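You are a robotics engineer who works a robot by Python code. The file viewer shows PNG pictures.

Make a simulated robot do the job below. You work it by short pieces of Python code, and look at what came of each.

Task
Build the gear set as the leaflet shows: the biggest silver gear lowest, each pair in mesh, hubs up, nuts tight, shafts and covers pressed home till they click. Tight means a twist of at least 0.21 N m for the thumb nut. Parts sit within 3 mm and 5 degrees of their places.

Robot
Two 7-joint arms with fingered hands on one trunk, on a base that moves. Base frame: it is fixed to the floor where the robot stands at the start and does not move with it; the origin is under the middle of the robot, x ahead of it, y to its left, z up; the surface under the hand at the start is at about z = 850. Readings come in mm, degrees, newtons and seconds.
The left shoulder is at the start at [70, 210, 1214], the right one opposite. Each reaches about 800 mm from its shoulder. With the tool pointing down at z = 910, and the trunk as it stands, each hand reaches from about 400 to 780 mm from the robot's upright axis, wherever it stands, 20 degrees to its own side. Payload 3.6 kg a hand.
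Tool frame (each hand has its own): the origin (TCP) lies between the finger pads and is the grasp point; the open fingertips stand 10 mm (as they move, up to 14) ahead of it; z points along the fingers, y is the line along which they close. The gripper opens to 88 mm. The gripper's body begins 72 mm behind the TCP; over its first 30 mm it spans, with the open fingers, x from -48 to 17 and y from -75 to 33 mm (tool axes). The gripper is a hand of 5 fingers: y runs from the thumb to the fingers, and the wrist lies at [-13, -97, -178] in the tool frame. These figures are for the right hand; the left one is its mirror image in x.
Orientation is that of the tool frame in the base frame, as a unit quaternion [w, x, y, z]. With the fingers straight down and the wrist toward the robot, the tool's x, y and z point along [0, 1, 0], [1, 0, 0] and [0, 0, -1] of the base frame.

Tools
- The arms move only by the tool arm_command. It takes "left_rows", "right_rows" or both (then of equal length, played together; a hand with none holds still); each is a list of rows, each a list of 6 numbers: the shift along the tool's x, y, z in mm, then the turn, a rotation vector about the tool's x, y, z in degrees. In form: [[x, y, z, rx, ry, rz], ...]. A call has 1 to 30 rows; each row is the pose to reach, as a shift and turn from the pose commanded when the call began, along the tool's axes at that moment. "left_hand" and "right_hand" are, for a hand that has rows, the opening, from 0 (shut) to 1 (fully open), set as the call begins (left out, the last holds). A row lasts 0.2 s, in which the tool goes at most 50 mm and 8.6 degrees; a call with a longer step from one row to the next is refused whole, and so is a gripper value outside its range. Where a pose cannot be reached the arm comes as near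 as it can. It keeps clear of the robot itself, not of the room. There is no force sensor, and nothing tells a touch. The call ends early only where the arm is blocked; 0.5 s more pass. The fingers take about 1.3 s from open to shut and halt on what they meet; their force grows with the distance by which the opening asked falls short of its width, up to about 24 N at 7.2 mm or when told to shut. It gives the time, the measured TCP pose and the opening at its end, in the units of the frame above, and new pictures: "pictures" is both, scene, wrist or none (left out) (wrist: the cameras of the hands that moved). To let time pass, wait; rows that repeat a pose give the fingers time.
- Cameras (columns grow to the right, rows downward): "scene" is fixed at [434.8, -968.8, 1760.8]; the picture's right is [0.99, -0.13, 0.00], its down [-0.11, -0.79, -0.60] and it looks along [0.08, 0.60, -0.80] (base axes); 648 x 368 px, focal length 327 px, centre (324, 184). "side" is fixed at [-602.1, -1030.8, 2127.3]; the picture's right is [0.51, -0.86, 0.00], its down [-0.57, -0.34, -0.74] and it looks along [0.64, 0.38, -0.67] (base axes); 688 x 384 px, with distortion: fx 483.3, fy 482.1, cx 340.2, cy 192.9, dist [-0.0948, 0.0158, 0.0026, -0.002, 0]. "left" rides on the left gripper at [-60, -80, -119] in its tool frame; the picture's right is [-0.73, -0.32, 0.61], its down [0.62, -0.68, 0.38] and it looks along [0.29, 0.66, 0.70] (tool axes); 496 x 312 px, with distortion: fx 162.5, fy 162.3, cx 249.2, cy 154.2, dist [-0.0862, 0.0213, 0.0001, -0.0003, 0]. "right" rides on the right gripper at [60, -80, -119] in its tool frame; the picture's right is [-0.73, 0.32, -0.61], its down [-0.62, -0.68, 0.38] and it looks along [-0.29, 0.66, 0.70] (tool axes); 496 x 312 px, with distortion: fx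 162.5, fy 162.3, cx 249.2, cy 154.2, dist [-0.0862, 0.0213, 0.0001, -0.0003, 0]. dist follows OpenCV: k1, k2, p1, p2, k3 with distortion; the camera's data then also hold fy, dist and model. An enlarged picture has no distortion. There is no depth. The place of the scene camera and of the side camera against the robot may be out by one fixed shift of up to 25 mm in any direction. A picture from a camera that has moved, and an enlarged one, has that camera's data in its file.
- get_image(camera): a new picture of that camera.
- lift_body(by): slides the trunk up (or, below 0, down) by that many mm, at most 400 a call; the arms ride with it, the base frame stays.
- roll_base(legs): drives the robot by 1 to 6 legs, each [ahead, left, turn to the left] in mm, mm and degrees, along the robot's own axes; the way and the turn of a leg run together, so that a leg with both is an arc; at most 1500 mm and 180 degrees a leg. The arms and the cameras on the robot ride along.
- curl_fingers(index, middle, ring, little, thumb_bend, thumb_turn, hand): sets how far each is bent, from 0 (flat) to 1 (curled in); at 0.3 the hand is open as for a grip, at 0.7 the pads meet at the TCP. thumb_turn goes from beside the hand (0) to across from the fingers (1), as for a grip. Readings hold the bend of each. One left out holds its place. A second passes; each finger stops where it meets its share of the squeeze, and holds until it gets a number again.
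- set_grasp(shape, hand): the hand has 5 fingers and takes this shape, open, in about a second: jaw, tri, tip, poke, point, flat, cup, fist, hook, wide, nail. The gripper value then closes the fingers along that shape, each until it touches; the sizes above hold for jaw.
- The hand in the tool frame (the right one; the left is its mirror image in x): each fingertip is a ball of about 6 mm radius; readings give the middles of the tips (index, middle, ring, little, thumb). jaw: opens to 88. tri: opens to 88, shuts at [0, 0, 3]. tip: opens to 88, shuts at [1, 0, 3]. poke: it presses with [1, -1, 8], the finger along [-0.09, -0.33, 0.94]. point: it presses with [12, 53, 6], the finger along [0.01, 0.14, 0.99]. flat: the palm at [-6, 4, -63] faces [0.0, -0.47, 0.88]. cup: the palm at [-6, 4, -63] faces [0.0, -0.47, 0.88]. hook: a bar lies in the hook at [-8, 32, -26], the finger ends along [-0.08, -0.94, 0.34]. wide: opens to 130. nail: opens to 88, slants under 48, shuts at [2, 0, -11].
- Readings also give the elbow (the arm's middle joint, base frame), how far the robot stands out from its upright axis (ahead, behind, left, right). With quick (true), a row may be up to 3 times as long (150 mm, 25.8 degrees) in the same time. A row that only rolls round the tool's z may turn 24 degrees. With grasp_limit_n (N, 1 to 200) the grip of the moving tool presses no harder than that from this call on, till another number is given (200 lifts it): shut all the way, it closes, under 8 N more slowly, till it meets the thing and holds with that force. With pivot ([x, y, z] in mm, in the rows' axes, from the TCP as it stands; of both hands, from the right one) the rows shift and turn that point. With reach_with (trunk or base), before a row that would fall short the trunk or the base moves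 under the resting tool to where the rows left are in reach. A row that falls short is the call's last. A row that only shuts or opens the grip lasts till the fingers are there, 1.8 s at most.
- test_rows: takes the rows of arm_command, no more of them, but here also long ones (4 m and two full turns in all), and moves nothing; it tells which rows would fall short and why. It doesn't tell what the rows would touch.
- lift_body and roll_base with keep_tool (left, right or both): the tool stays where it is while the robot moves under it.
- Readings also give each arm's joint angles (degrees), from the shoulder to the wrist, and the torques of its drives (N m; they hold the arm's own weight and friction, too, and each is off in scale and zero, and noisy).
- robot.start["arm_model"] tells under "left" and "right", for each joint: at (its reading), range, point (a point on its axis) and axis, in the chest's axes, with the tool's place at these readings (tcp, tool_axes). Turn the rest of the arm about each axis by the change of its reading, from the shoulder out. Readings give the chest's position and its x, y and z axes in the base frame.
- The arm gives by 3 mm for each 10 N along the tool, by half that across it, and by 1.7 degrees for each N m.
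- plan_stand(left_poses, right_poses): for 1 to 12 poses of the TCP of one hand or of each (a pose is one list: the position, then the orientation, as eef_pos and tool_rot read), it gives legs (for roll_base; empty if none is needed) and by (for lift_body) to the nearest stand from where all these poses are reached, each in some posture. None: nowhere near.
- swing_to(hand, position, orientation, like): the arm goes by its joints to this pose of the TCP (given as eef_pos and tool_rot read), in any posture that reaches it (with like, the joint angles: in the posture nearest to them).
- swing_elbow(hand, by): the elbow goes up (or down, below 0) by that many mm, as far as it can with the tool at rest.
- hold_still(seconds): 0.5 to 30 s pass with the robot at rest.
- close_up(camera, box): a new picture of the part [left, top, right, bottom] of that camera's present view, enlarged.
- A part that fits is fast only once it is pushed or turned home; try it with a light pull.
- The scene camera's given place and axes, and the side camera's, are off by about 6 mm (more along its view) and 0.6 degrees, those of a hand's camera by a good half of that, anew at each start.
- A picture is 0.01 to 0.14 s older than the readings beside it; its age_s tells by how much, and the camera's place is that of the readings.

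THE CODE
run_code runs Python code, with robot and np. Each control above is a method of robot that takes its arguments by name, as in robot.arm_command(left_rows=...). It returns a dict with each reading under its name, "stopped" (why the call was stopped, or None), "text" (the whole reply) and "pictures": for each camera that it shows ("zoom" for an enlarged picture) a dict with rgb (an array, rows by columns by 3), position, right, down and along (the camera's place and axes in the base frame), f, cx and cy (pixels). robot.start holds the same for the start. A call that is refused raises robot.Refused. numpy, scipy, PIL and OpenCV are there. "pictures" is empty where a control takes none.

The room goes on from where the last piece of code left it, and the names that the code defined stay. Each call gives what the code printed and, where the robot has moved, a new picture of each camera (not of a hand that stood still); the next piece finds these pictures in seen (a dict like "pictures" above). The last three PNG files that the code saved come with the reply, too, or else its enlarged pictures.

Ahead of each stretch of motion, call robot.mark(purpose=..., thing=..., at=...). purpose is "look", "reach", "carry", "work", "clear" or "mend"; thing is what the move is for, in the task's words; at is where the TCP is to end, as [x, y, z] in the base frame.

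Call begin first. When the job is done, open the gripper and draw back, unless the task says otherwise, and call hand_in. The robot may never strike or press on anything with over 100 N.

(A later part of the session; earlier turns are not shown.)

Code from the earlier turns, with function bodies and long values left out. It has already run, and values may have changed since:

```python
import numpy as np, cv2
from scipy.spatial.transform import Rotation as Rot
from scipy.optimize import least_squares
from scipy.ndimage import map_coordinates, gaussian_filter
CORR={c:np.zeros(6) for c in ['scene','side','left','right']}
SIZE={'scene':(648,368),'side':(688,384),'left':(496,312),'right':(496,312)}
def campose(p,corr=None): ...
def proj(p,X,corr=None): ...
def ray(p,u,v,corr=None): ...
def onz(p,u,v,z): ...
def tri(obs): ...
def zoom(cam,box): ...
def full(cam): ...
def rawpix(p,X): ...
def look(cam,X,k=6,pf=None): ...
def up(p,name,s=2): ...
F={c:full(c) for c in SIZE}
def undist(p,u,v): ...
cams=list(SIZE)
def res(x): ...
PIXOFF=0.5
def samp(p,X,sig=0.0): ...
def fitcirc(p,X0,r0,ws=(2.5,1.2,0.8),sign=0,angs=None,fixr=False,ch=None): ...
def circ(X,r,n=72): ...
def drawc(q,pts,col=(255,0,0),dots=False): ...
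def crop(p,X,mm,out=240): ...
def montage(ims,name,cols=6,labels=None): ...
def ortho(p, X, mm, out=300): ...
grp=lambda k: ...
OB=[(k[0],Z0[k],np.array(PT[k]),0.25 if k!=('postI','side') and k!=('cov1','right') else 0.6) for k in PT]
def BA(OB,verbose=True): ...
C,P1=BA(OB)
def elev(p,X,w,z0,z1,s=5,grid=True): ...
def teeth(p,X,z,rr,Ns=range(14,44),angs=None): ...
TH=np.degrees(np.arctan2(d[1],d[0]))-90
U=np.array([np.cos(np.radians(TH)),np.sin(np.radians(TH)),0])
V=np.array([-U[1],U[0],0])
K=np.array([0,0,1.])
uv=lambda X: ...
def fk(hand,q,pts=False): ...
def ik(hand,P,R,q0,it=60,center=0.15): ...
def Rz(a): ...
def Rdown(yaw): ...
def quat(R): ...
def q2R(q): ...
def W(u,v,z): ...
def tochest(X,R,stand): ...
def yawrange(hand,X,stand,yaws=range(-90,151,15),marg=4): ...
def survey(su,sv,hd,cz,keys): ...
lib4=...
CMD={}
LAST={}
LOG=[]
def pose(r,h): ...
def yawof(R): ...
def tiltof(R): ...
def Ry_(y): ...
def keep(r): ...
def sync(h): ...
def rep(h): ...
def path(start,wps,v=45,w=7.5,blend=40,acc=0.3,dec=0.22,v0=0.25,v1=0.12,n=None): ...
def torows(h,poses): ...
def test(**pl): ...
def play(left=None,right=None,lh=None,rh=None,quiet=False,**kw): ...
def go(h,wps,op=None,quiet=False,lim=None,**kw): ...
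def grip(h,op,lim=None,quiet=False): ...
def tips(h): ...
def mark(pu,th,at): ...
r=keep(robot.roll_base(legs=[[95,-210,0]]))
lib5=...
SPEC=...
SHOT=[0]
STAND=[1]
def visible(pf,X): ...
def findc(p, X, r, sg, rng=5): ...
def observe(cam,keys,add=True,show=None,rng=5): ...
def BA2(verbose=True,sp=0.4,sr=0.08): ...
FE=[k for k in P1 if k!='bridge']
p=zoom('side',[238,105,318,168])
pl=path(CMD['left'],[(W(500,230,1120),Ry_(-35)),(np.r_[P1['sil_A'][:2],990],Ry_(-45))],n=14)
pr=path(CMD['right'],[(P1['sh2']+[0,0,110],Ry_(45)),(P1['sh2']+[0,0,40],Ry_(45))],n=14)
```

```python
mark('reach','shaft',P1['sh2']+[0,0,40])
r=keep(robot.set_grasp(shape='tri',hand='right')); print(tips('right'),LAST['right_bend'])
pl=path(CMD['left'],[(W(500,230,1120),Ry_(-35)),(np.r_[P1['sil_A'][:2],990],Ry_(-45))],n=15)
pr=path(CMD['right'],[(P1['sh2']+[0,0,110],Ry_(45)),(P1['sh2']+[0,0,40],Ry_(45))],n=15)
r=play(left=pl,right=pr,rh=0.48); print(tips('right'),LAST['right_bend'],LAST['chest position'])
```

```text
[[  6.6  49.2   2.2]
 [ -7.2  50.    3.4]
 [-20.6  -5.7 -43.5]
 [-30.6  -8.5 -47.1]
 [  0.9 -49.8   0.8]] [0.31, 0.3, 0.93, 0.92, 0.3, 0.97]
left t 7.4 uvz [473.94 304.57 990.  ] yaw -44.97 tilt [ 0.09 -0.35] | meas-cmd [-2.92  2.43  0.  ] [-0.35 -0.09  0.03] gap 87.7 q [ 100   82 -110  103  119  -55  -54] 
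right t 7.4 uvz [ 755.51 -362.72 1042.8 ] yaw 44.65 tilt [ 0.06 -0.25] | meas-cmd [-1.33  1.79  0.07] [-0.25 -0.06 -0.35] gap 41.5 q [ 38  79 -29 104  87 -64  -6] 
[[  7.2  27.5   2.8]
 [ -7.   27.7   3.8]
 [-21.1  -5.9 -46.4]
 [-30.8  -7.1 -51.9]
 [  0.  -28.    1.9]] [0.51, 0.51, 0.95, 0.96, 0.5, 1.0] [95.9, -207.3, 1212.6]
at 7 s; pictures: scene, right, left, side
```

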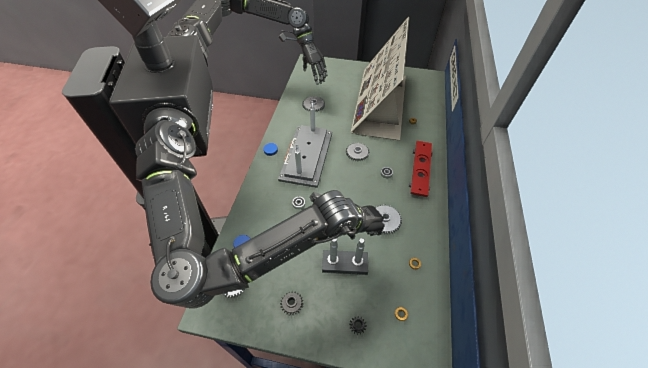

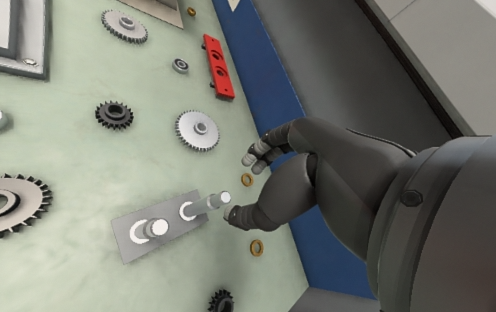

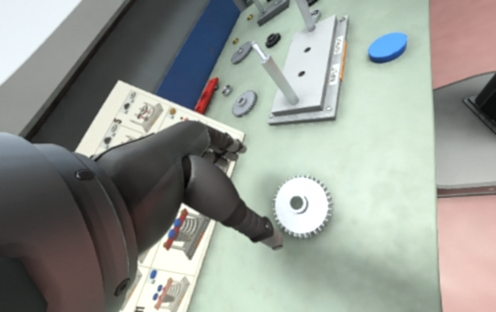

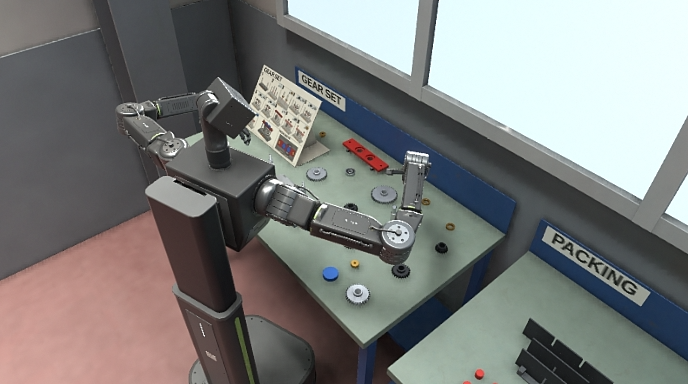

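```python
observe('left',['holeI','holeO','postI','postO','sil_A','sil_B','cov1','brg2','blk_20']); observe('right',['sh1','sh2','sil_big','blk_20','brg2','sil_B','sp1','sp2','blk_26'])
E=BA2()
def T2W(h,X): P,R=pose(LAST,h); return np.asarray(X)@R.T+P
def W2T(h,X): P,R=pose(LAST,h); return (np.asarray(X)-P)@R
def drawball(q,X,r,col=(0,255,0)):
    o,R=campose(q); d=X-o; d/=np.linalg.norm(d); a=np.cross(d,[0,0,1.]); a/=np.linalg.norm(a); b=np.cross(d,a); t=np.linspace(0,2*np.pi,25)[:,None]
    return drawc(q,X+r*(a*np.cos(t)+b*np.sin(t)),col,dots=1)
def showhand(h,X=None,k=3.5,out=None,cam=None,balls=True):
    p=look(cam or h,T2W(h,[0,0,0]) if X is None else X,k); q=dict(p); s=2
    q['rgb']=cv2.resize(p['rgb'],None,fx=s,fy=s,interpolation=cv2.INTER_CUBIC); q['f']*=s; q['cx']*=s; q['cy']*=s
    if balls:
        for i in (0,1,4): drawball(q,T2W(h,tips(h)[i]),6)
    return q
q=showhand('right',T2W('right',[0,0,10]),3); up(q,'a.png',1)
q=showhand('left',T2W('left',[0,0,0]),2.5); up(q,'b.png',1)
```

```text
left holeI d_uv [2.86 0.53] r 7.75 q 1.00 dist 378 
   left holeO d_uv [3.01 0.22] r 7.73 q 1.00 dist 431 
   left postI d_uv [3.15 0.29] r 3.06 q 1.00 dist 261 
   left sil_A d_uv [2.43 1.26] r 10.70 q 1.00 dist 259 
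   left sil_B d_uv [3.14 0.87] r 10.10 q 0.74 dist 472 REJ
   left cov1 d_uv [2.46 0.46] r 25.48 q 0.82 dist 391 
   left brg2 d_uv [2.89 1.27] r 17.34 q 0.77 dist 599 
   left blk_20 d_uv [ 4.03 -0.55] r 9.89 q 0.71 dist 622 REJ
   right sh1 d_uv [ 0.68 -1.58] r 6.04 q 1.00 dist 162 
   right sh2 d_uv [ 1.03 -1.45] r 6.03 q 1.00 dist 188 
   right sil_big d_uv [ 0.49 -1.22] r 10.72 q 0.91 dist 376 
   right blk_20 d_uv [ 0.28 -1.43] r 10.77 q 0.87 dist 352 
   right brg2 d_uv [ 0.01 -1.81] r 17.38 q 0.87 dist 496 
   right sil_B d_uv [-0.11 -2.07] r 10.20 q 0.88 dist 532 
   right sp1 d_uv [ 1.2  -1.59] r 10.29 q 0.69 dist 404 REJ
   right sp2 d_uv [ 1.3  -2.34] r 10.36 q 0.72 dist 396 
cost 20.6 dof 146
[[ 0.31 -1.01 -0.85  0.17 -0.29  0.03  1.15  0.91  1.32  0.08  0.07  0.08]
 [ 0.67 -0.9   3.12  0.07  0.29  0.19  1.24  0.94  1.49  0.08  0.07  0.08]]
stands [-0.3  -0.08 -0.02] z {'brg': 865.61, 'cov': 865.33, 'gear': 873.72, 'hole': 885.84, 'nut': 868.03, 'post': 1018.82, 'sh': 1002.89, 'sp': 859.72}
shot rms [0.2  0.09 0.16 0.02 0.02 0.06] last [-0.32 -0.06  0.2   0.03  0.02  0.06]
holeI [518.54  50.48 885.83] [0.63 0.66 1.72] holeO [518.45 -19.5  885.85]
at 7 s; pictures: a.png, b.png
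```

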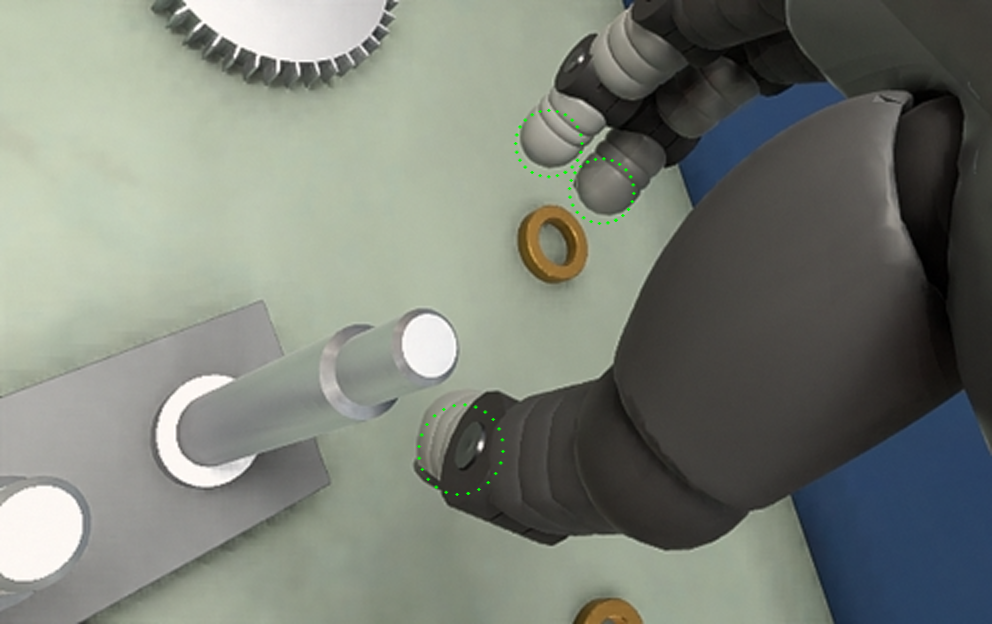

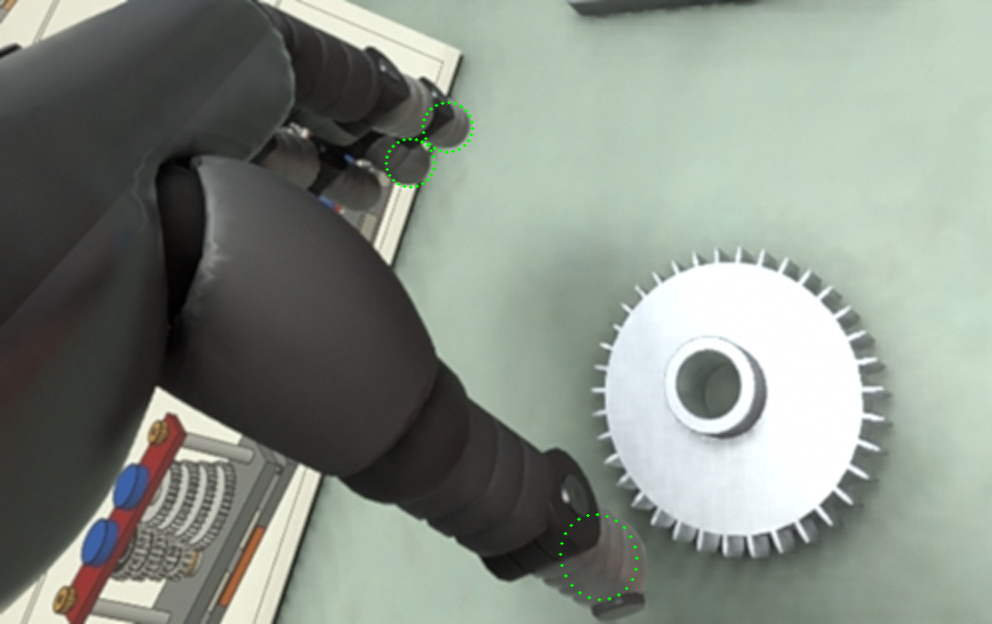

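```python
sync('right'); G=np.r_[P1['sh2'][:2],986]
mark('reach','shaft',G)
go('right',[(G+[0,0,30],Ry_(45)),(G,Ry_(45))],v=25)
print('shaft in tool',W2T('right',P1['sh2']))
o=observe('right',['sh1','sh2'],add=True)
q=showhand('right',T2W('right',[0,0,10]),3); up(q,'a.png',0.7)
```

```text
right t 9.1 uvz [ 759.28 -363.5   988.8 ] yaw 45.07 tilt [0.14 0.09] | meas-cmd [0.78 1.36 2.8 ] [ 0.09 -0.14  0.07] gap 41.5 q [ 31  78 -32 103  85 -55  -9] 
shaft in tool [ -0.42  -1.47 -14.1 ]
   right sh1 d_uv [-0.89  0.71] r 5.94 q 1.00 dist 105 
   right sh2 d_uv [-4.49 -0.  ] r 5.97 q 0.56 dist 140 REJ
at 9 s; pictures: scene, right, side, a.png
```

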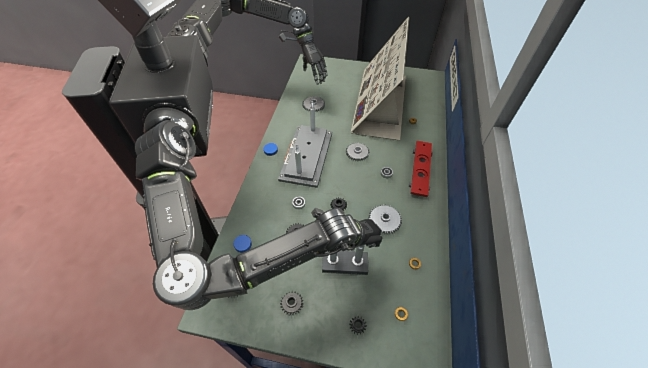

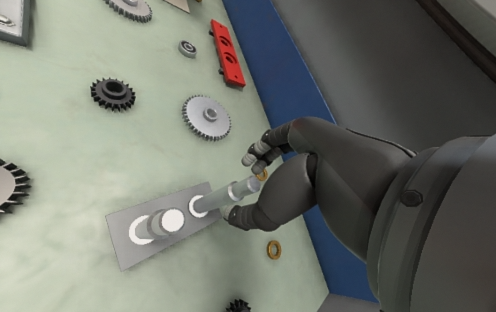

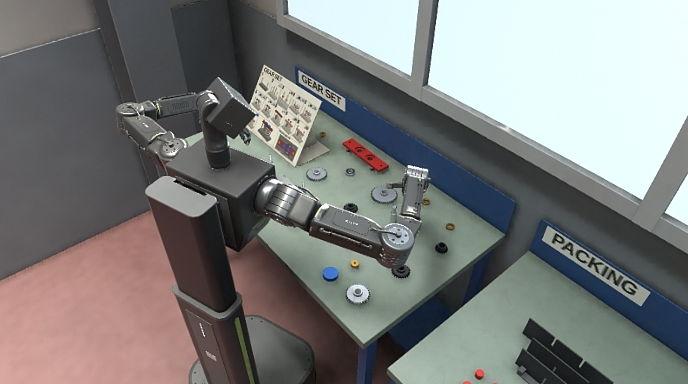

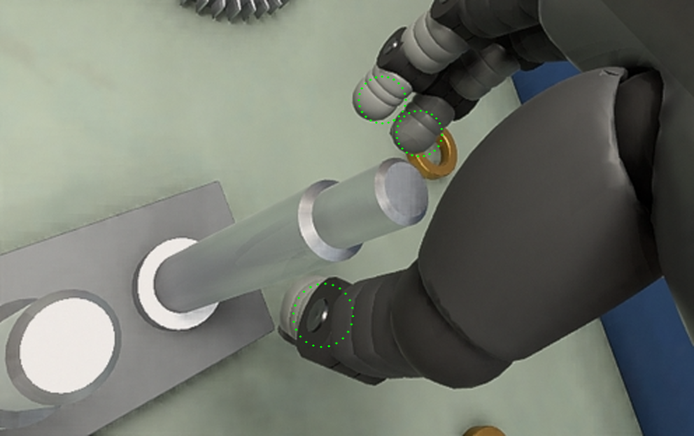

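```python
def refresh():
    r=robot.get_image(camera='right'); keep({**LAST,**r}); return r
r=refresh(); print([k for k in r]); rep('right'); print(LAST['chest position'],LAST['chest axes'],LAST['right_joint torques'])
p=r['pictures']['right']; print(W2T('right',p['position']),[np.array(p[a])@pose(LAST,'right')[1] for a in('right','down','along')])
```

```text
['stopped', 'text', 'taken', 'pictures']
right t 9.1 uvz [ 759.28 -363.5   988.8 ] yaw 45.07 tilt [0.14 0.09] | meas-cmd [0.78 1.36 2.8 ] [ 0.09 -0.14  0.07] gap 41.5 q [ 31  78 -32 103  85 -55  -9] 
[95.9, -207.3, 1212.6] [[1.0, -0.0031, -0.002], [0.0031, 1.0, 0.0001], [0.002, -0.0001, 1.0]] [7.84, 12.28, 6.37, 1.44, -0.04, 0.67, 0.08]
[  60.93  -80.12 -116.96] [array([-0.73,  0.32, -0.61]), array([-0.62, -0.68,  0.38]), array([-0.29,  0.66,  0.7 ])]
at 9 s; pictures: none, as the robot has not moved
```

```python
MOUNT={}
for h in('left','right'):
    p=dict(robot.start['pictures'][h]); p['cam']=h; o,Rc=campose(p,np.zeros(6)); P,R=pose(robot.start,h)
    print(h,(o-P)@R,np.round(R.T@Rc,4).tolist())
    MOUNT[h]=((o-P)@R,R.T@Rc)
Mx=np.diag([-1,1,1.]); Rm=(MOUNT['right'][1]+Mx@MOUNT['left'][1]@Mx)/2; a,_,b=np.linalg.svd(Rm); Rm=a@b
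t=(MOUNT['right'][0]+Mx@MOUNT['left'][0])/2; print(t)
MOUNT={'right':(t,Rm),'left':(Mx@t,Mx@Rm@Mx)}
def settle(h,pr=True):
    p=full(h); o,Rc=campose(p,np.zeros(6)); R=Rc@MOUNT[h][1].T; P=o-R@MOUNT[h][0]
    LAST[h+'_eef_pos']=list(P); LAST[h+'_tool_rot']=quat(R)
    if pr: rep(h)
    return P,R
settle('right'); settle('right'); settle('left')
print(r['text'])
print('shaft in tool',W2T('right',P1['sh2']))
```

```text
left [ -58.9   -79.44 -119.28] [[-0.7246, 0.625, 0.2906], [-0.3229, -0.6803, 0.658], [0.6089, 0.3829, 0.6947]]
right [  60.13  -80.3  -118.13] [[-0.7243, -0.6254, -0.2902], [0.3248, -0.6807, 0.6566], [-0.6082, 0.3814, 0.6962]]
[  59.52  -79.87 -118.7 ]
right t 9.1 uvz [ 757.84 -362.52  986.85] yaw 45.03 tilt [0.  0.2] | meas-cmd [-0.67  2.35  0.85] [ 0.2  -0.    0.03] gap 41.5 q [ 31  78 -32 103  85 -55  -9] 
right t 9.1 uvz [ 757.84 -362.52  986.85] yaw 45.03 tilt [0.  0.2] | meas-cmd [-0.67  2.35  0.85] [ 0.2  -0.    0.03] gap 41.5 q [ 31  78 -32 103  85 -55  -9] 
left t 9.1 uvz [472.68 303.99 990.52] yaw -44.74 tilt [ 0.08 -0.37] | meas-cmd [-4.18  1.85  0.52] [-0.37 -0.08  0.26] gap 87.7 q [ 100   82 -110  103  119  -55  -54] 
taken
shaft in tool [ -2.09  -1.15 -16.05]
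at 9 s; pictures: none, as the robot has not moved
```

```python
MOUNT={'right':(np.array([59.8,-80,-118.9]),Rm),'left':(np.array([-59.8,-80,-118.9]),Mx@Rm@Mx)}
settle('right')
p=look('right',P1['sh2']-[0,0,40],5)
ims=[]
for z,r0,sg,an in [(1002.9,6.05,0,None),(881.7,14.6,-1,np.arange(TH+150,TH+150+200,4))]:
    X,r,e,fr=fitcirc(p,[*P1['sh2'][:2],z],r0,ws=(1.6,0.8,0.5),sign=sg,angs=an); print(uv(X-P1['sh2']),r,e,fr,W2T('right',X))
    ims.append(drawc(crop(p,X,r0*4,300),circ(X,r,36),dots=1))
montage(ims,'a.png')
```

```text
right t 9.1 uvz [ 758.13 -362.62  986.66] yaw 45.03 tilt [0.  0.2] | meas-cmd [-0.38  2.24  0.66] [ 0.2  -0.    0.03] gap 41.5 q [ 31  78 -32 103  85 -55  -9] 
[-0.53 -0.19  0.  ] 7.118293537784498 0.1483007548663835 0.6111111111111112 [ -1.57  -1.79 -16.25]
[  -0.93    0.53 -121.2 ] 14.913485879742453 0.02499972273864781 0.9 [ -1.07  -1.86 104.95]
at 9 s; pictures: a.png
```

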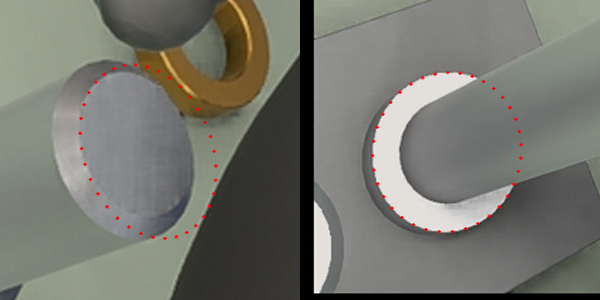

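```python
def sync(h,pr=False):
    a=pose(LAST,h); b=settle(h,False); CMD[h]=b
    if pr: print('  read-cam',uv(a[0]-b[0]),np.degrees(Rot.from_matrix(a[1]@b[1].T).as_rotvec()))
    return b
P,R=sync('right'); G=T2W('right',[-1,-1.7,0])
play(right=[(G,R)]*4,rh=0); print(tips('right'))
P,R=sync('right',1); print(uv(P))
mark('carry','shaft',P1['holeI']+[0,0,140])
go('right',[(P+[0,0,45],R)],v=20); sync('right',1); print(tips('right'))
q=showhand('right',T2W('right',[0,0,40]),3); up(q,'a.png',0.7)
p=look('scene',P1['sh2']-[0,0,60],6); up(p,'b.png',1.2)
```

```text
right t 10.5 uvz [ 757.63 -366.63  987.9 ] yaw 45.22 tilt [0.14 0.09] | meas-cmd [-0.   -2.1   1.25] [-0.11 -0.13  0.19] gap 15.3 q [ 31  78 -32 102  86 -55  -9] 
[[  7.9  11.7   2.6]
 [ -7.4  10.4   3.1]
 [-21.1  -5.9 -46.4]
 [-30.8  -7.1 -51.9]
 [  1.5 -14.9   2. ]]
  read-cam [-0.71 -1.66  0.28] [-0.16  0.01  0.15]
[ 758.35 -364.97  987.62]
right t 12.5 uvz [ 759.28 -366.79 1031.7 ] yaw 45.07 tilt [0.14 0.09] | meas-cmd [ 0.93 -1.82 -0.92] [-0.16 -0.05 -0.01] gap 5.7 q [ 36  79 -29 103  88 -62  -8] 
  read-cam [-0.84 -1.48  1.26] [-0.23  0.03 -0.04]
[[  5.8   0.4   0.9]
 [ -9.   11.2   4.8]
 [-21.7  -4.6 -53.8]
 [-30.7  -5.9 -58.1]
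 [ -0.6  -6.1   0.3]]
at 12 s; pictures: scene, right, side, a.png, b.png
```

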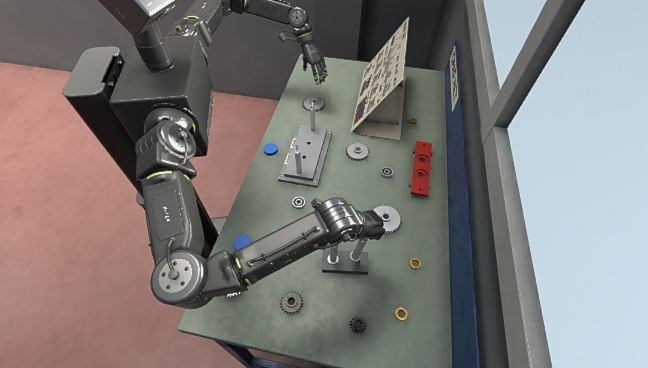

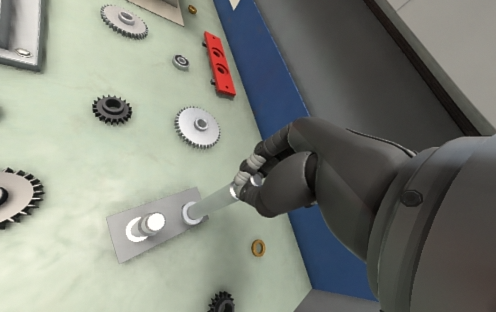

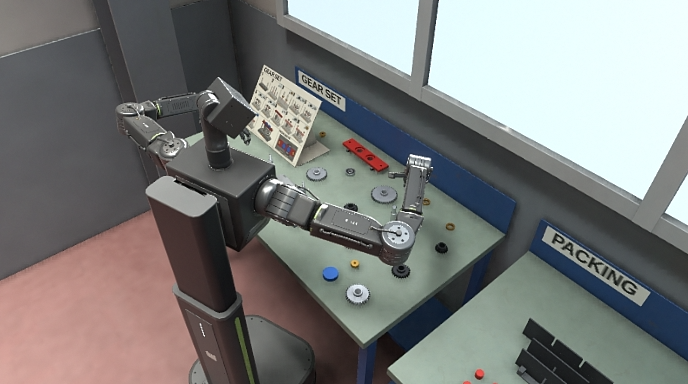

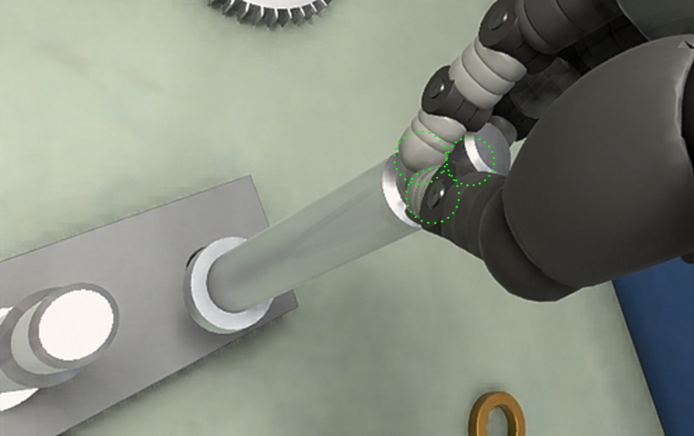

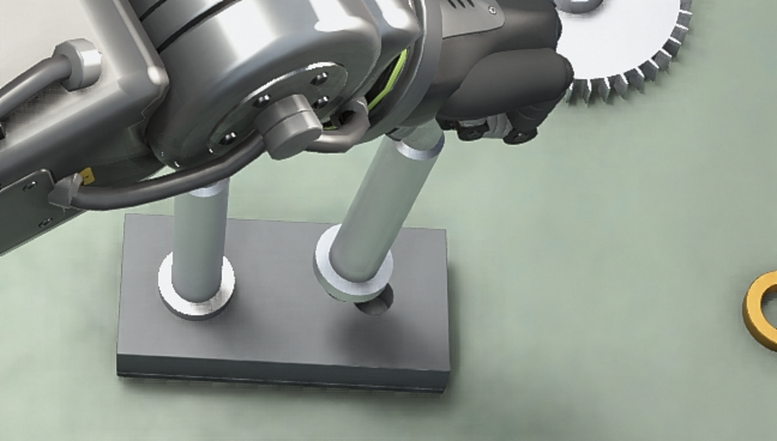

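```python
Xs=T2W('right',[0,0,50])
pr_=look('right',Xs,4); pc_=look('scene',Xs,6); ps_=look('side',Xs,6); pl_=look('left',Xs,6)
up(pr_,'a.png',2); 
montage([crop(pc_,Xs,200,600),crop(ps_,Xs,200,600)],'b.png',2)
up(look('right',T2W('right',[-5,0,0]),6),'c.png',2)
print(LAST['right_bend'])
```

```text
[0.72, 0.63, 1.0, 1.0, 0.66, 1.0]
at 12 s; pictures: a.png, b.png, c.png
```

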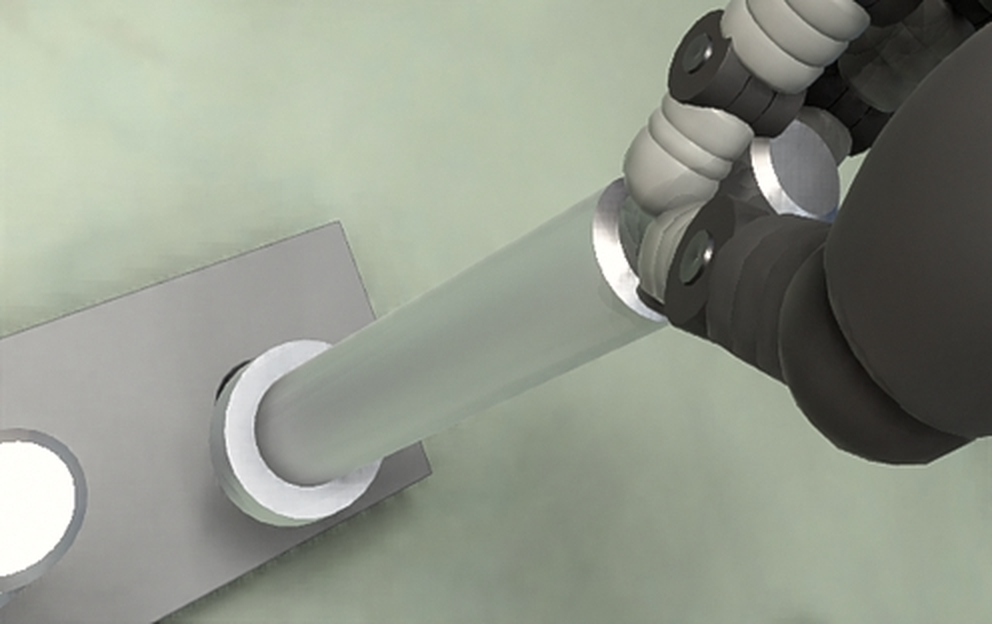

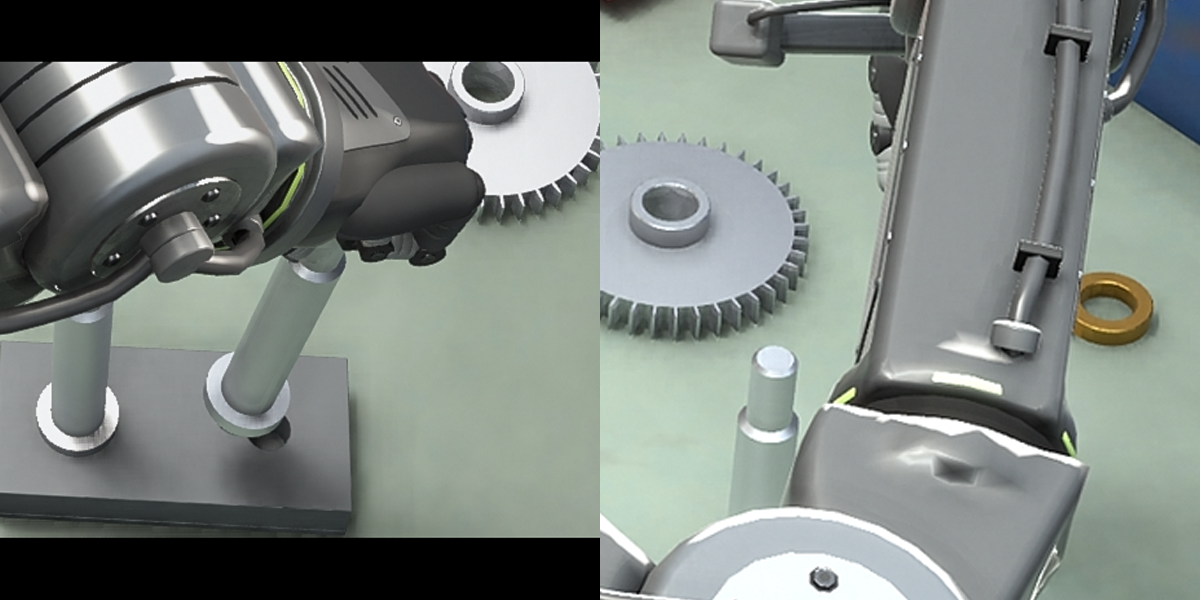

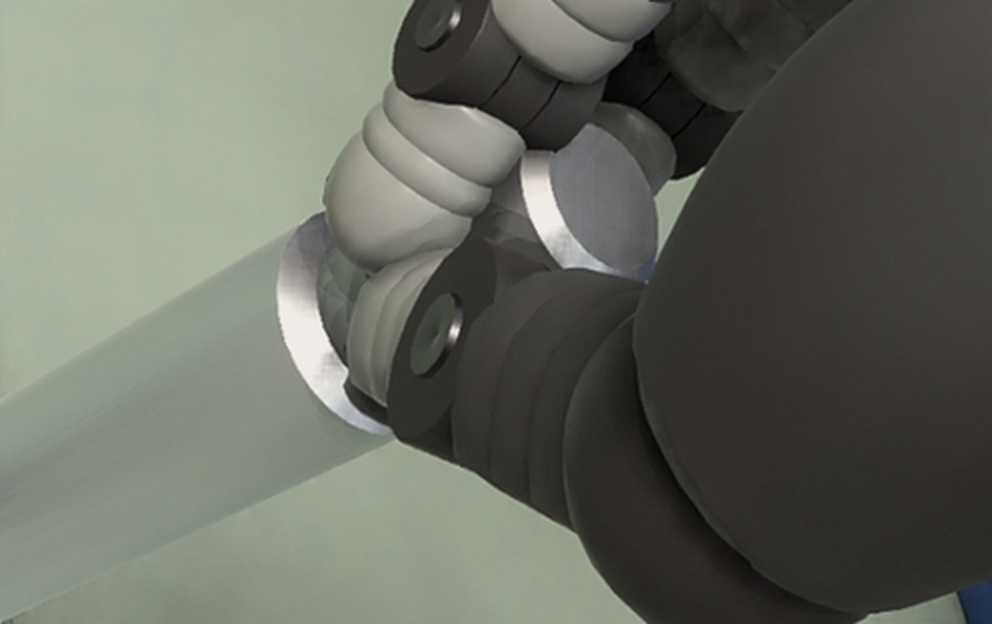

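```python
lib6=r'''
def basis(n):
    a=np.cross([0,1,0],n); a/=np.linalg.norm(a); return a,np.cross(n,a)
def bodypts(x,model,p):
    # x: origin(3), tilt(2) deg ; model: list of ('c',h,r,mode) / ('s',h0,h1,r)
    n=np.array([np.tan(np.radians(x[3])),np.tan(np.radians(x[4])),1]); n/=np.linalg.norm(n); a,b=basis(n); o,_=campose(p); P=[];Tg=[]
    c=o-x[:3]; ph=np.arctan2(c@b,c@a); rho=np.hypot(c@a,c@b)
    for m in model:
        if m[0]=='c':
            lo,hi=m[3] if len(m)>3 else (-180,180); t=ph+np.radians(np.arange(lo,hi,6.))[:,None]
            P.append(x[:3]+n*m[1]+m[2]*(a*np.cos(t)+b*np.sin(t))); Tg.append(-a*np.sin(t)+b*np.cos(t))
        else:
            h=np.arange(m[1],m[2],2.)[:,None]
            for sg in(-1,1):
                t=ph+sg*np.arccos(m[3]/rho); P.append(x[:3]+n*h+m[3]*(a*np.cos(t)+b*np.sin(t))); Tg.append(n+0*h)
    return np.concatenate(P),np.concatenate(Tg),n
def edgefit(pics,x0,ptsfun,ws=(2,1,0.6,0.5),prior=None,thr=3):
    x=np.array(x0,float); prior=np.ones(len(x))*50 if prior is None else np.array(prior,float); xi=x.copy()
    IM=[gaussian_filter(p['rgb'].astype(float),(0.8,0.8,0)) for p in pics]
    for w in ws:
        dat=[]
        for p,im in zip(pics,IM):
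            P,Tg=ptsfun(x,p)[:2]; q=proj(p,P); tg=proj(p,P+0.1*Tg)-q; tg/=np.linalg.norm(tg,axis=1)[:,None]; nr=np.c_[-tg[:,1],tg[:,0]]
            o,R=campose(p); sc=p['f']/((P-o)@R)[:,2].mean(); t=np.arange(-w*sc-2,w*sc+2.01,0.25); S=q[:,None]+nr[:,None]*t[None,:,None]-PIXOFF
            I=np.stack([map_coordinates(im[...,i],[S[...,1],S[...,0]],order=1,cval=np.nan) for i in range(3)],-1)
            g=np.linalg.norm(gaussian_filter(I,(0,2,0),order=(0,1,0)),axis=-1)*4; ok=~np.isnan(g).any(1); g=np.nan_to_num(g); g[:,:6]=0; g[:,-6:]=0
            i=g.argmax(1); ok&=(i>6)&(i<len(t)-7)&(g.max(1)>thr); dat.append((p,q+nr*t[i][:,None],nr,ok,sc))
        f=lambda x: np.r_[np.concatenate([((proj(p,ptsfun(x,p)[0])-e)*nr).sum(1)[ok]/sc for p,e,nr,ok,sc in dat]),(x-xi)/prior*0.3]
        s=least_squares(f,x,loss='cauchy',f_scale=max(0.15,w/5)); x=s.x
    e=np.abs(s.fun[:-len(x)]); return x,(int((e<0.25).sum()),int(sum(len(d[3]) for d in dat)))
def bodyfit(pics,x0,model,**kw): return edgefit(pics,x0,lambda x,p: bodypts(x,model,p),**kw)
def overlay(p,pts,X,mm,out=400): return drawc(crop(p,X,mm,out),pts,dots=0.8)
# shaft, origin = centre of the collar's top face
SHAFT=[('c',0,14.9,(-115,115)),('c',-5,15,(-70,70)),('s',12,90,10),('c',93.2,10,(-80,80)),('c',121.2,6.05,(-180,180)),('c',119.7,7.5,(-70,70))]
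'''
open('lib6.py','w').write(lib6); exec(lib6)
qc=crop(pc_,Xs,200,600)
A,e=tri([(pr_,306/2,426/2),(qc,247,389)]); print(A,e)
o,d=ray(pr_,805/2,170/2); ts=np.arange(100,200,0.1); L=np.linalg.norm(o+ts[:,None]*d-A,axis=1); B=o+ts[np.abs(L-121.2).argmin()]*d; print(B,L.min(),L.max())
B2,e=tri([(pr_,640/2,248/2),(qc,316,262)]); n=(B2-A)/np.linalg.norm(B2-A); print(B2,e,n,np.linalg.norm(B2-A))
x,q=bodyfit([pr_,pc_],[*A,np.degrees(np.arctan(n[0]/n[2])),np.degrees(np.arctan(n[1]/n[2]))],SHAFT,ws=(3,2,1,0.6,0.5)); print(x,q)
n=bodypts(x,SHAFT,pr_)[2]
for hh in (-25,0,95,105,121.2): print(hh,uv(x[:3]+n*hh),W2T('right',x[:3]+n*hh))
print('hole',uv(P1['sh2']))
montage([overlay(p,bodypts(x,SHAFT,p)[0],x[:3]+n*60,160,600) for p in(pr_,pc_)],'a.png')
```

```text
[ 581.11 -601.64  924.29] [0.62, 0.62]
[ 600.   -598.76 1043.95] 98.92189456346428 153.1664656461683
[ 597.2  -599.48 1011.37] [0.68, 0.68] [0.18 0.02 0.98] 88.5772698380182
[ 581.03 -601.97  923.4     9.68    1.51] (246, 504)
-25 [ 744.83 -375.64  898.77] [  3.17 -18.77 131.59]
0 [ 748.58 -373.63  923.4 ] [  2.01 -14.58 106.97]
95 [ 762.81 -365.98 1017.02] [-2.41  1.36 13.42]
105 [ 764.31 -365.17 1026.87] [-2.88  3.04  3.58]
121.2 [ 766.73 -363.87 1042.84] [ -3.63   5.75 -12.38]
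hole [ 758.51 -364.86 1002.9 ]
at 12 s; pictures: a.png
```

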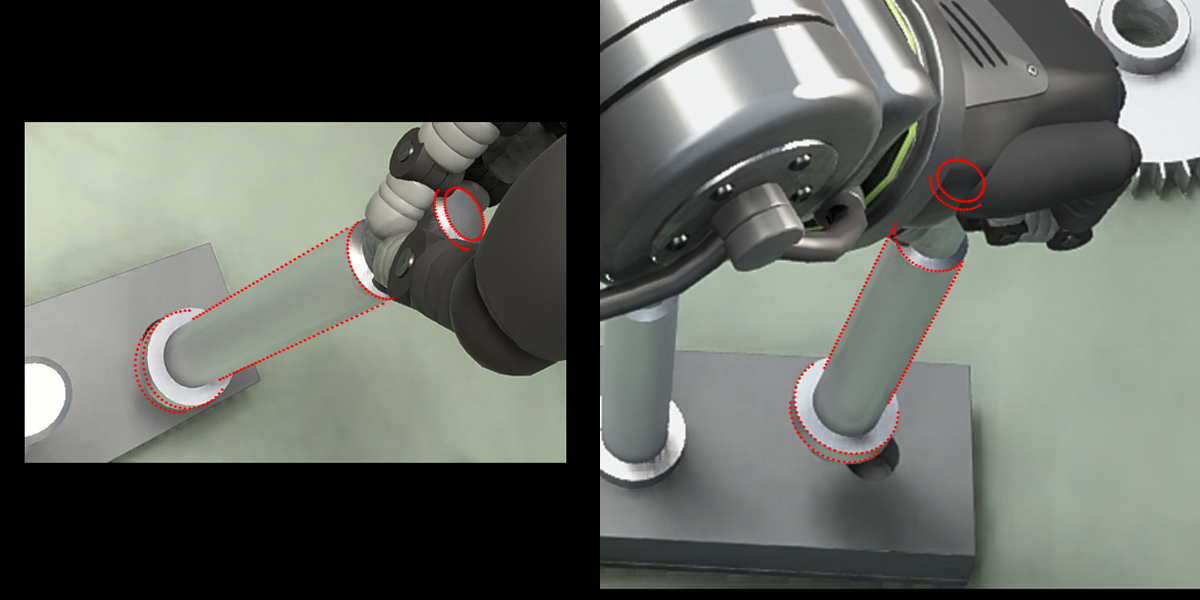

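```python
pf=full('left'); print(rawpix(pf,T2W('right',[0,0,0])),rawpix(pf,Xs))
x1,q=bodyfit([pr_],x,SHAFT,ws=(3,2,1,0.6,0.5),prior=[5,5,5,3,3]); print(x1,q)
n=bodypts(x1,SHAFT,pr_)[2]
for hh in (-25,0,95,105,121.2): print(hh,uv(x1[:3]+n*hh),W2T('right',x1[:3]+n*hh))
q=showhand('right',T2W('right',[0,0,0]),6); drawc(q,bodypts(x1,SHAFT,q)[0],dots=1)
montage([q,overlay(pr_,bodypts(x1,SHAFT,pr_)[0],x1[:3],70,600)],'a.png')
up(pl_,'b.png',2)
```

```text
(np.float64(237.76924930745395), np.float64(-31.257676671155195)) (np.float64(247.09464871797192), np.float64(-14.951955149589196))
[ 582.61 -602.05  922.48    9.29    1.52] (195, 252)
-25 [ 746.51 -375.14  897.81] [  2.34 -17.24 132.55]
0 [ 750.09 -373.17  922.48] [  1.26 -13.19 107.9 ]
95 [ 763.72 -365.71 1016.2 ] [-2.87  2.18 14.25]
105 [ 765.15 -364.93 1026.06] [-3.3   3.8   4.39]
121.2 [ 767.47 -363.66 1042.04] [ -4.01   6.42 -11.58]
at 12 s; pictures: a.png, b.png
```

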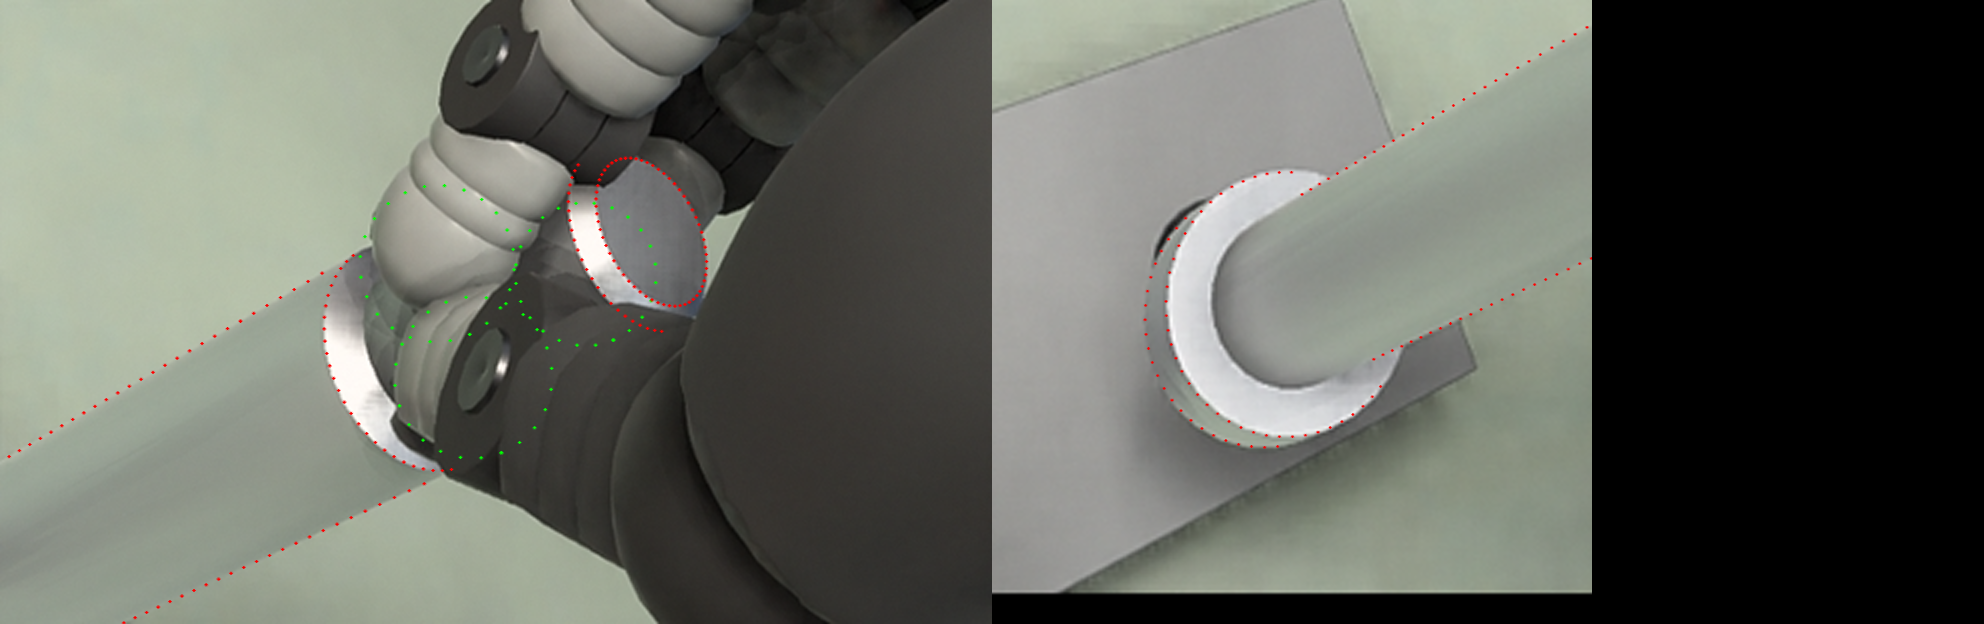

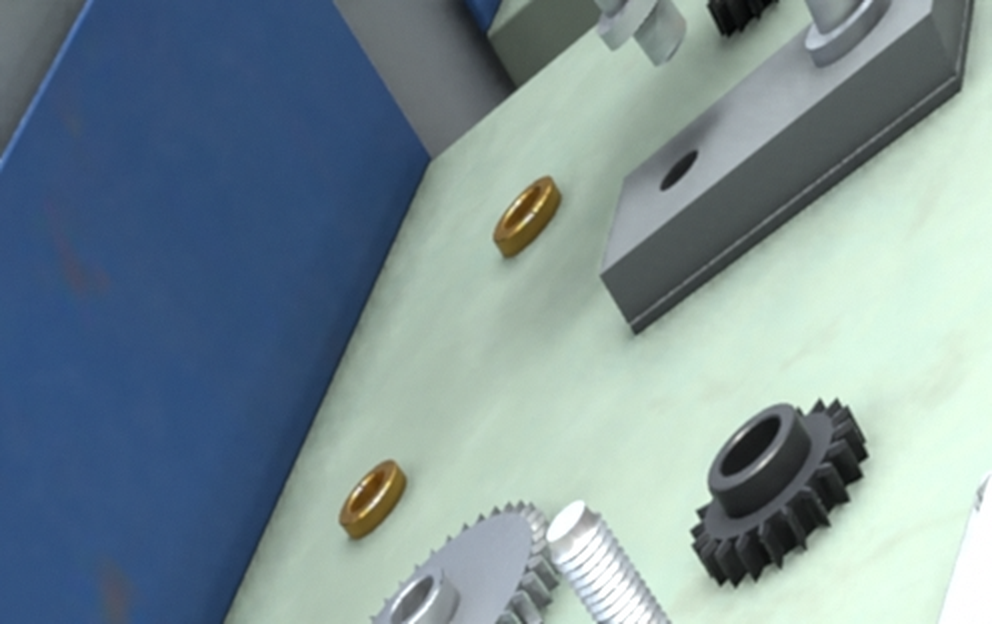

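```python
def hold_from(h,x):
    n=np.array([np.tan(np.radians(x[3])),np.tan(np.radians(x[4])),1]); n/=np.linalg.norm(n); P,R=pose(LAST,h)
    return W2T(h,x[:3]),R.T@n
def place_pose(held,X,Rbase):
    # tool pose that puts the held body's origin at X with its axis upright
    o,n=held; w=Rbase@n; ax=np.cross(w,K); R=Rot.from_rotvec(ax/max(np.linalg.norm(ax),1e-9)*np.arcsin(np.linalg.norm(ax))).as_matrix()@Rbase
    return np.asarray(X)-R@o,R
def x_from(h,held):
    P,R=pose(LAST,h); n=R@held[1]; return np.r_[P+R@held[0],np.degrees(np.arctan(n[:2]/n[2]))]
sync('right'); HELD=hold_from('right',x1)
a=place_pose(HELD,W(700,-250,940),Ry_(45)); b=place_pose(HELD,W(590,-10,935),Ry_(45)); c=place_pose(HELD,np.r_[P1['holeI'][:2],885.8+23+13],Ry_(45))
mark('carry','shaft',c[0])
go('right',[a,b,c],v=35,blend=60,acc=0.2,v0=0.15,dec=0.15,v1=0.1); sync('right',1); print(tips('right'))
xg=x_from('right',HELD); pr_=look('right',xg[:3]+[0,0,45],4); pl_=look('left',xg[:3]+[0,0,40],3.5)
x1,q=bodyfit([pr_],xg,SHAFT,ws=(3,2,1,0.6,0.5),prior=[5,5,5,3,3]); print(x1-xg,q,hold_from('right',x1))
montage([overlay(p,bodypts(x1,SHAFT,p)[0],x1[:3]+[0,0,40],190,700) for p in(pr_,pl_)],'a.png')
```

```text
right t 17.8 uvz [ 510.39   49.31 1030.5 ] yaw 45.43 tilt [8.04 4.52] | meas-cmd [-2.55 -0.49  0.13] [-0.31  0.26  0.22] gap 5.2 q [ 102   12 -103  126   46  -79   97] 
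  read-cam [-1.03  0.79 -0.44] [-0.05  0.09  0.16]
[[  5.8   0.4   0.9]
 [ -9.3  12.6   4.1]
 [-21.1  -4.2 -55.7]
 [-31.4  -4.7 -59.3]
 [  0.6  -6.5   1. ]]
[-1.72 -6.19  0.58  0.31  2.9 ] (64, 252) (array([ -3.62, -17.29, 106.88]), array([-0.  ,  0.19, -0.98]))
at 18 s; pictures: scene, right, side, a.png
```

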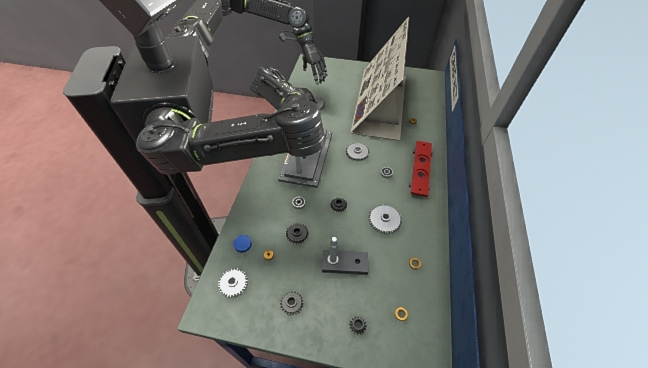

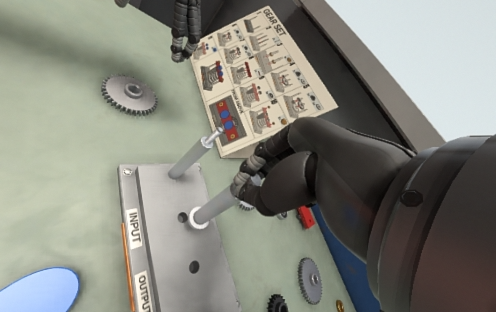

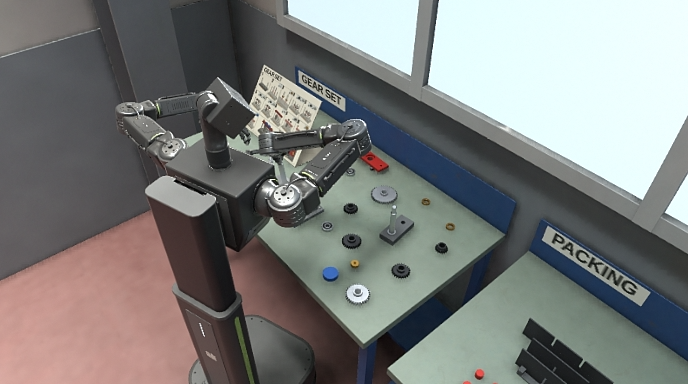

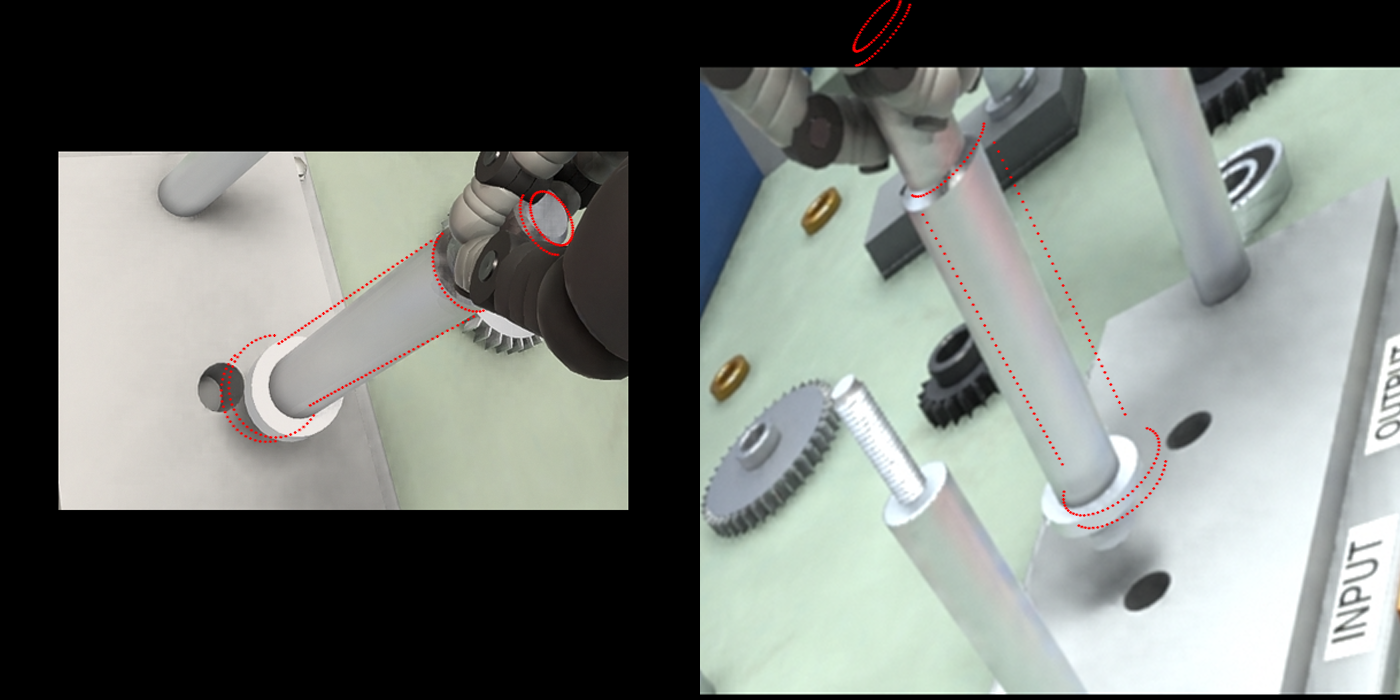

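```python
qa,qb=[crop(p,x1[:3]+[0,0,40],190,700) for p in(pr_,pl_)]
A,e=tri([(qa,297,386),(qb,390,482)]); B,e2=tri([(qa,468,272),(qb,242,177)]); n=(B-A)/np.linalg.norm(B-A); print(uv(A),e,uv(B),e2)
x2,q=bodyfit([pr_,pl_],[*A,*np.degrees(np.arctan(n[:2]/n[2]))],SHAFT,ws=(2,1,0.6,0.5)); print(uv(x2),x2[3:],q,hold_from('right',x2))
x3,q=bodyfit([pr_],x2,SHAFT,ws=(1.5,1,0.6,0.5),prior=[1,1,1,1,1]); print(uv(x3),x3[3:],q,hold_from('right',x3))
SP=[('s',-21,-10,7.75),('c',-21,7.75,(-80,80)),('c',-23,6,(-80,80))]
montage([overlay(pr_,bodypts(x2,SHAFT,pr_)[0],x2[:3]+[0,0,40],160,600),overlay(pl_,bodypts(x2,SHAFT,pl_)[0],x2[:3]+[0,0,40],160,600),overlay(look('left',x2[:3],6),bodypts(x2,SP,pl_)[0],x2[:3]-[0,0,15],60,600)],'a.png')
observe('right',['holeI','holeO','postI','sil_A','sil_big']); observe('left',['holeI','holeO','postI'],add=False)
```

```text
[524.71  40.36 920.79] [0.24, 0.24] [ 519.23   47.21 1012.93] [0.19, 0.19]
Traceback (most recent call last):
  File "code31", line 4, in <module>
    x2,q=bodyfit([pr_,pl_],[*A,*np.degrees(np.arctan(n[:2]/n[2]))],SHAFT,ws=(2,1,0.6,0.5)); print(uv(x2),x2[3:],q,hold_from('right',x2))
                                                                                                  ~~^^^^
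  File "code13", line 4, in <lambda>
    uv=lambda X: np.array([np.dot(X,U),np.dot(X,V),X[2]])
                           ~~~~~~^^^^^
ValueError: shapes (5,) and (3,) not aligned: 5 (dim 0) != 3 (dim 0)
at 18 s; pictures: none, as the robot has not moved
```

```python
uv=lambda X: np.array([np.dot(X[:3],U),np.dot(X[:3],V),X[2]])
def tuv(x): return np.array([x[3]*U[0]+x[4]*U[1],x[3]*V[0]+x[4]*V[1]])
x2,q=bodyfit([pr_,pl_],[*A,*np.degrees(np.arctan(n[:2]/n[2]))],SHAFT,ws=(2,1,0.6,0.5)); print(uv(x2),tuv(x2),q,hold_from('right',x2))
x3,q=bodyfit([pr_],x2,SHAFT,ws=(1.5,1,0.6,0.5),prior=[1,1,1,1,1]); print(uv(x3),tuv(x3),q,hold_from('right',x3))
SP=[('s',-21,-10,7.75),('c',-21,7.75,(-80,80)),('c',-23,6,(-80,80))]
montage([overlay(pr_,bodypts(x2,SHAFT,pr_)[0],x2[:3]+[0,0,40],160,520),overlay(pl_,bodypts(x2,SHAFT,pl_)[0],x2[:3]+[0,0,40],160,520),overlay(look('left',x2[:3],6),bodypts(x2,SP,pl_)[0],x2[:3]-[0,0,15],60,520)],'a.png')
observe('right',['holeI','holeO','postI','sil_A','sil_big']); observe('left',['holeI','holeO','postI'],add=False)
```

```text
[524.86  40.4  921.89] [-3.82  4.96] (265, 504) (array([-10.43, -13.43, 108.85]), array([ 0.06,  0.17, -0.98]))
[524.05  40.16 922.9 ] [-3.98  4.98] (204, 252) (array([-10.07, -14.  , 107.72]), array([ 0.07,  0.17, -0.98]))
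   right holeI d_uv [-0.33 -0.65] r 7.94 q 0.99 dist 275 
   right holeO d_uv [-0.39 -0.58] r 7.92 q 1.00 dist 277 
   right postI d_uv [-0.29 -0.65] r 2.99 q 0.97 dist 189 
   right sil_A d_uv [-0.18 -0.94] r 10.29 q 0.96 dist 386 
   right sil_big d_uv [-0.16 -1.16] r 10.16 q 0.87 dist 546 REJ
   left holeI d_uv [-0.38  1.77] r 7.66 q 1.00 dist 378 
   left holeO d_uv [-0.38  2.2 ] r 7.63 q 1.00 dist 431 
   left postI d_uv [-0.99  2.42] r 2.98 q 1.00 dist 262
at 18 s; pictures: a.png
```

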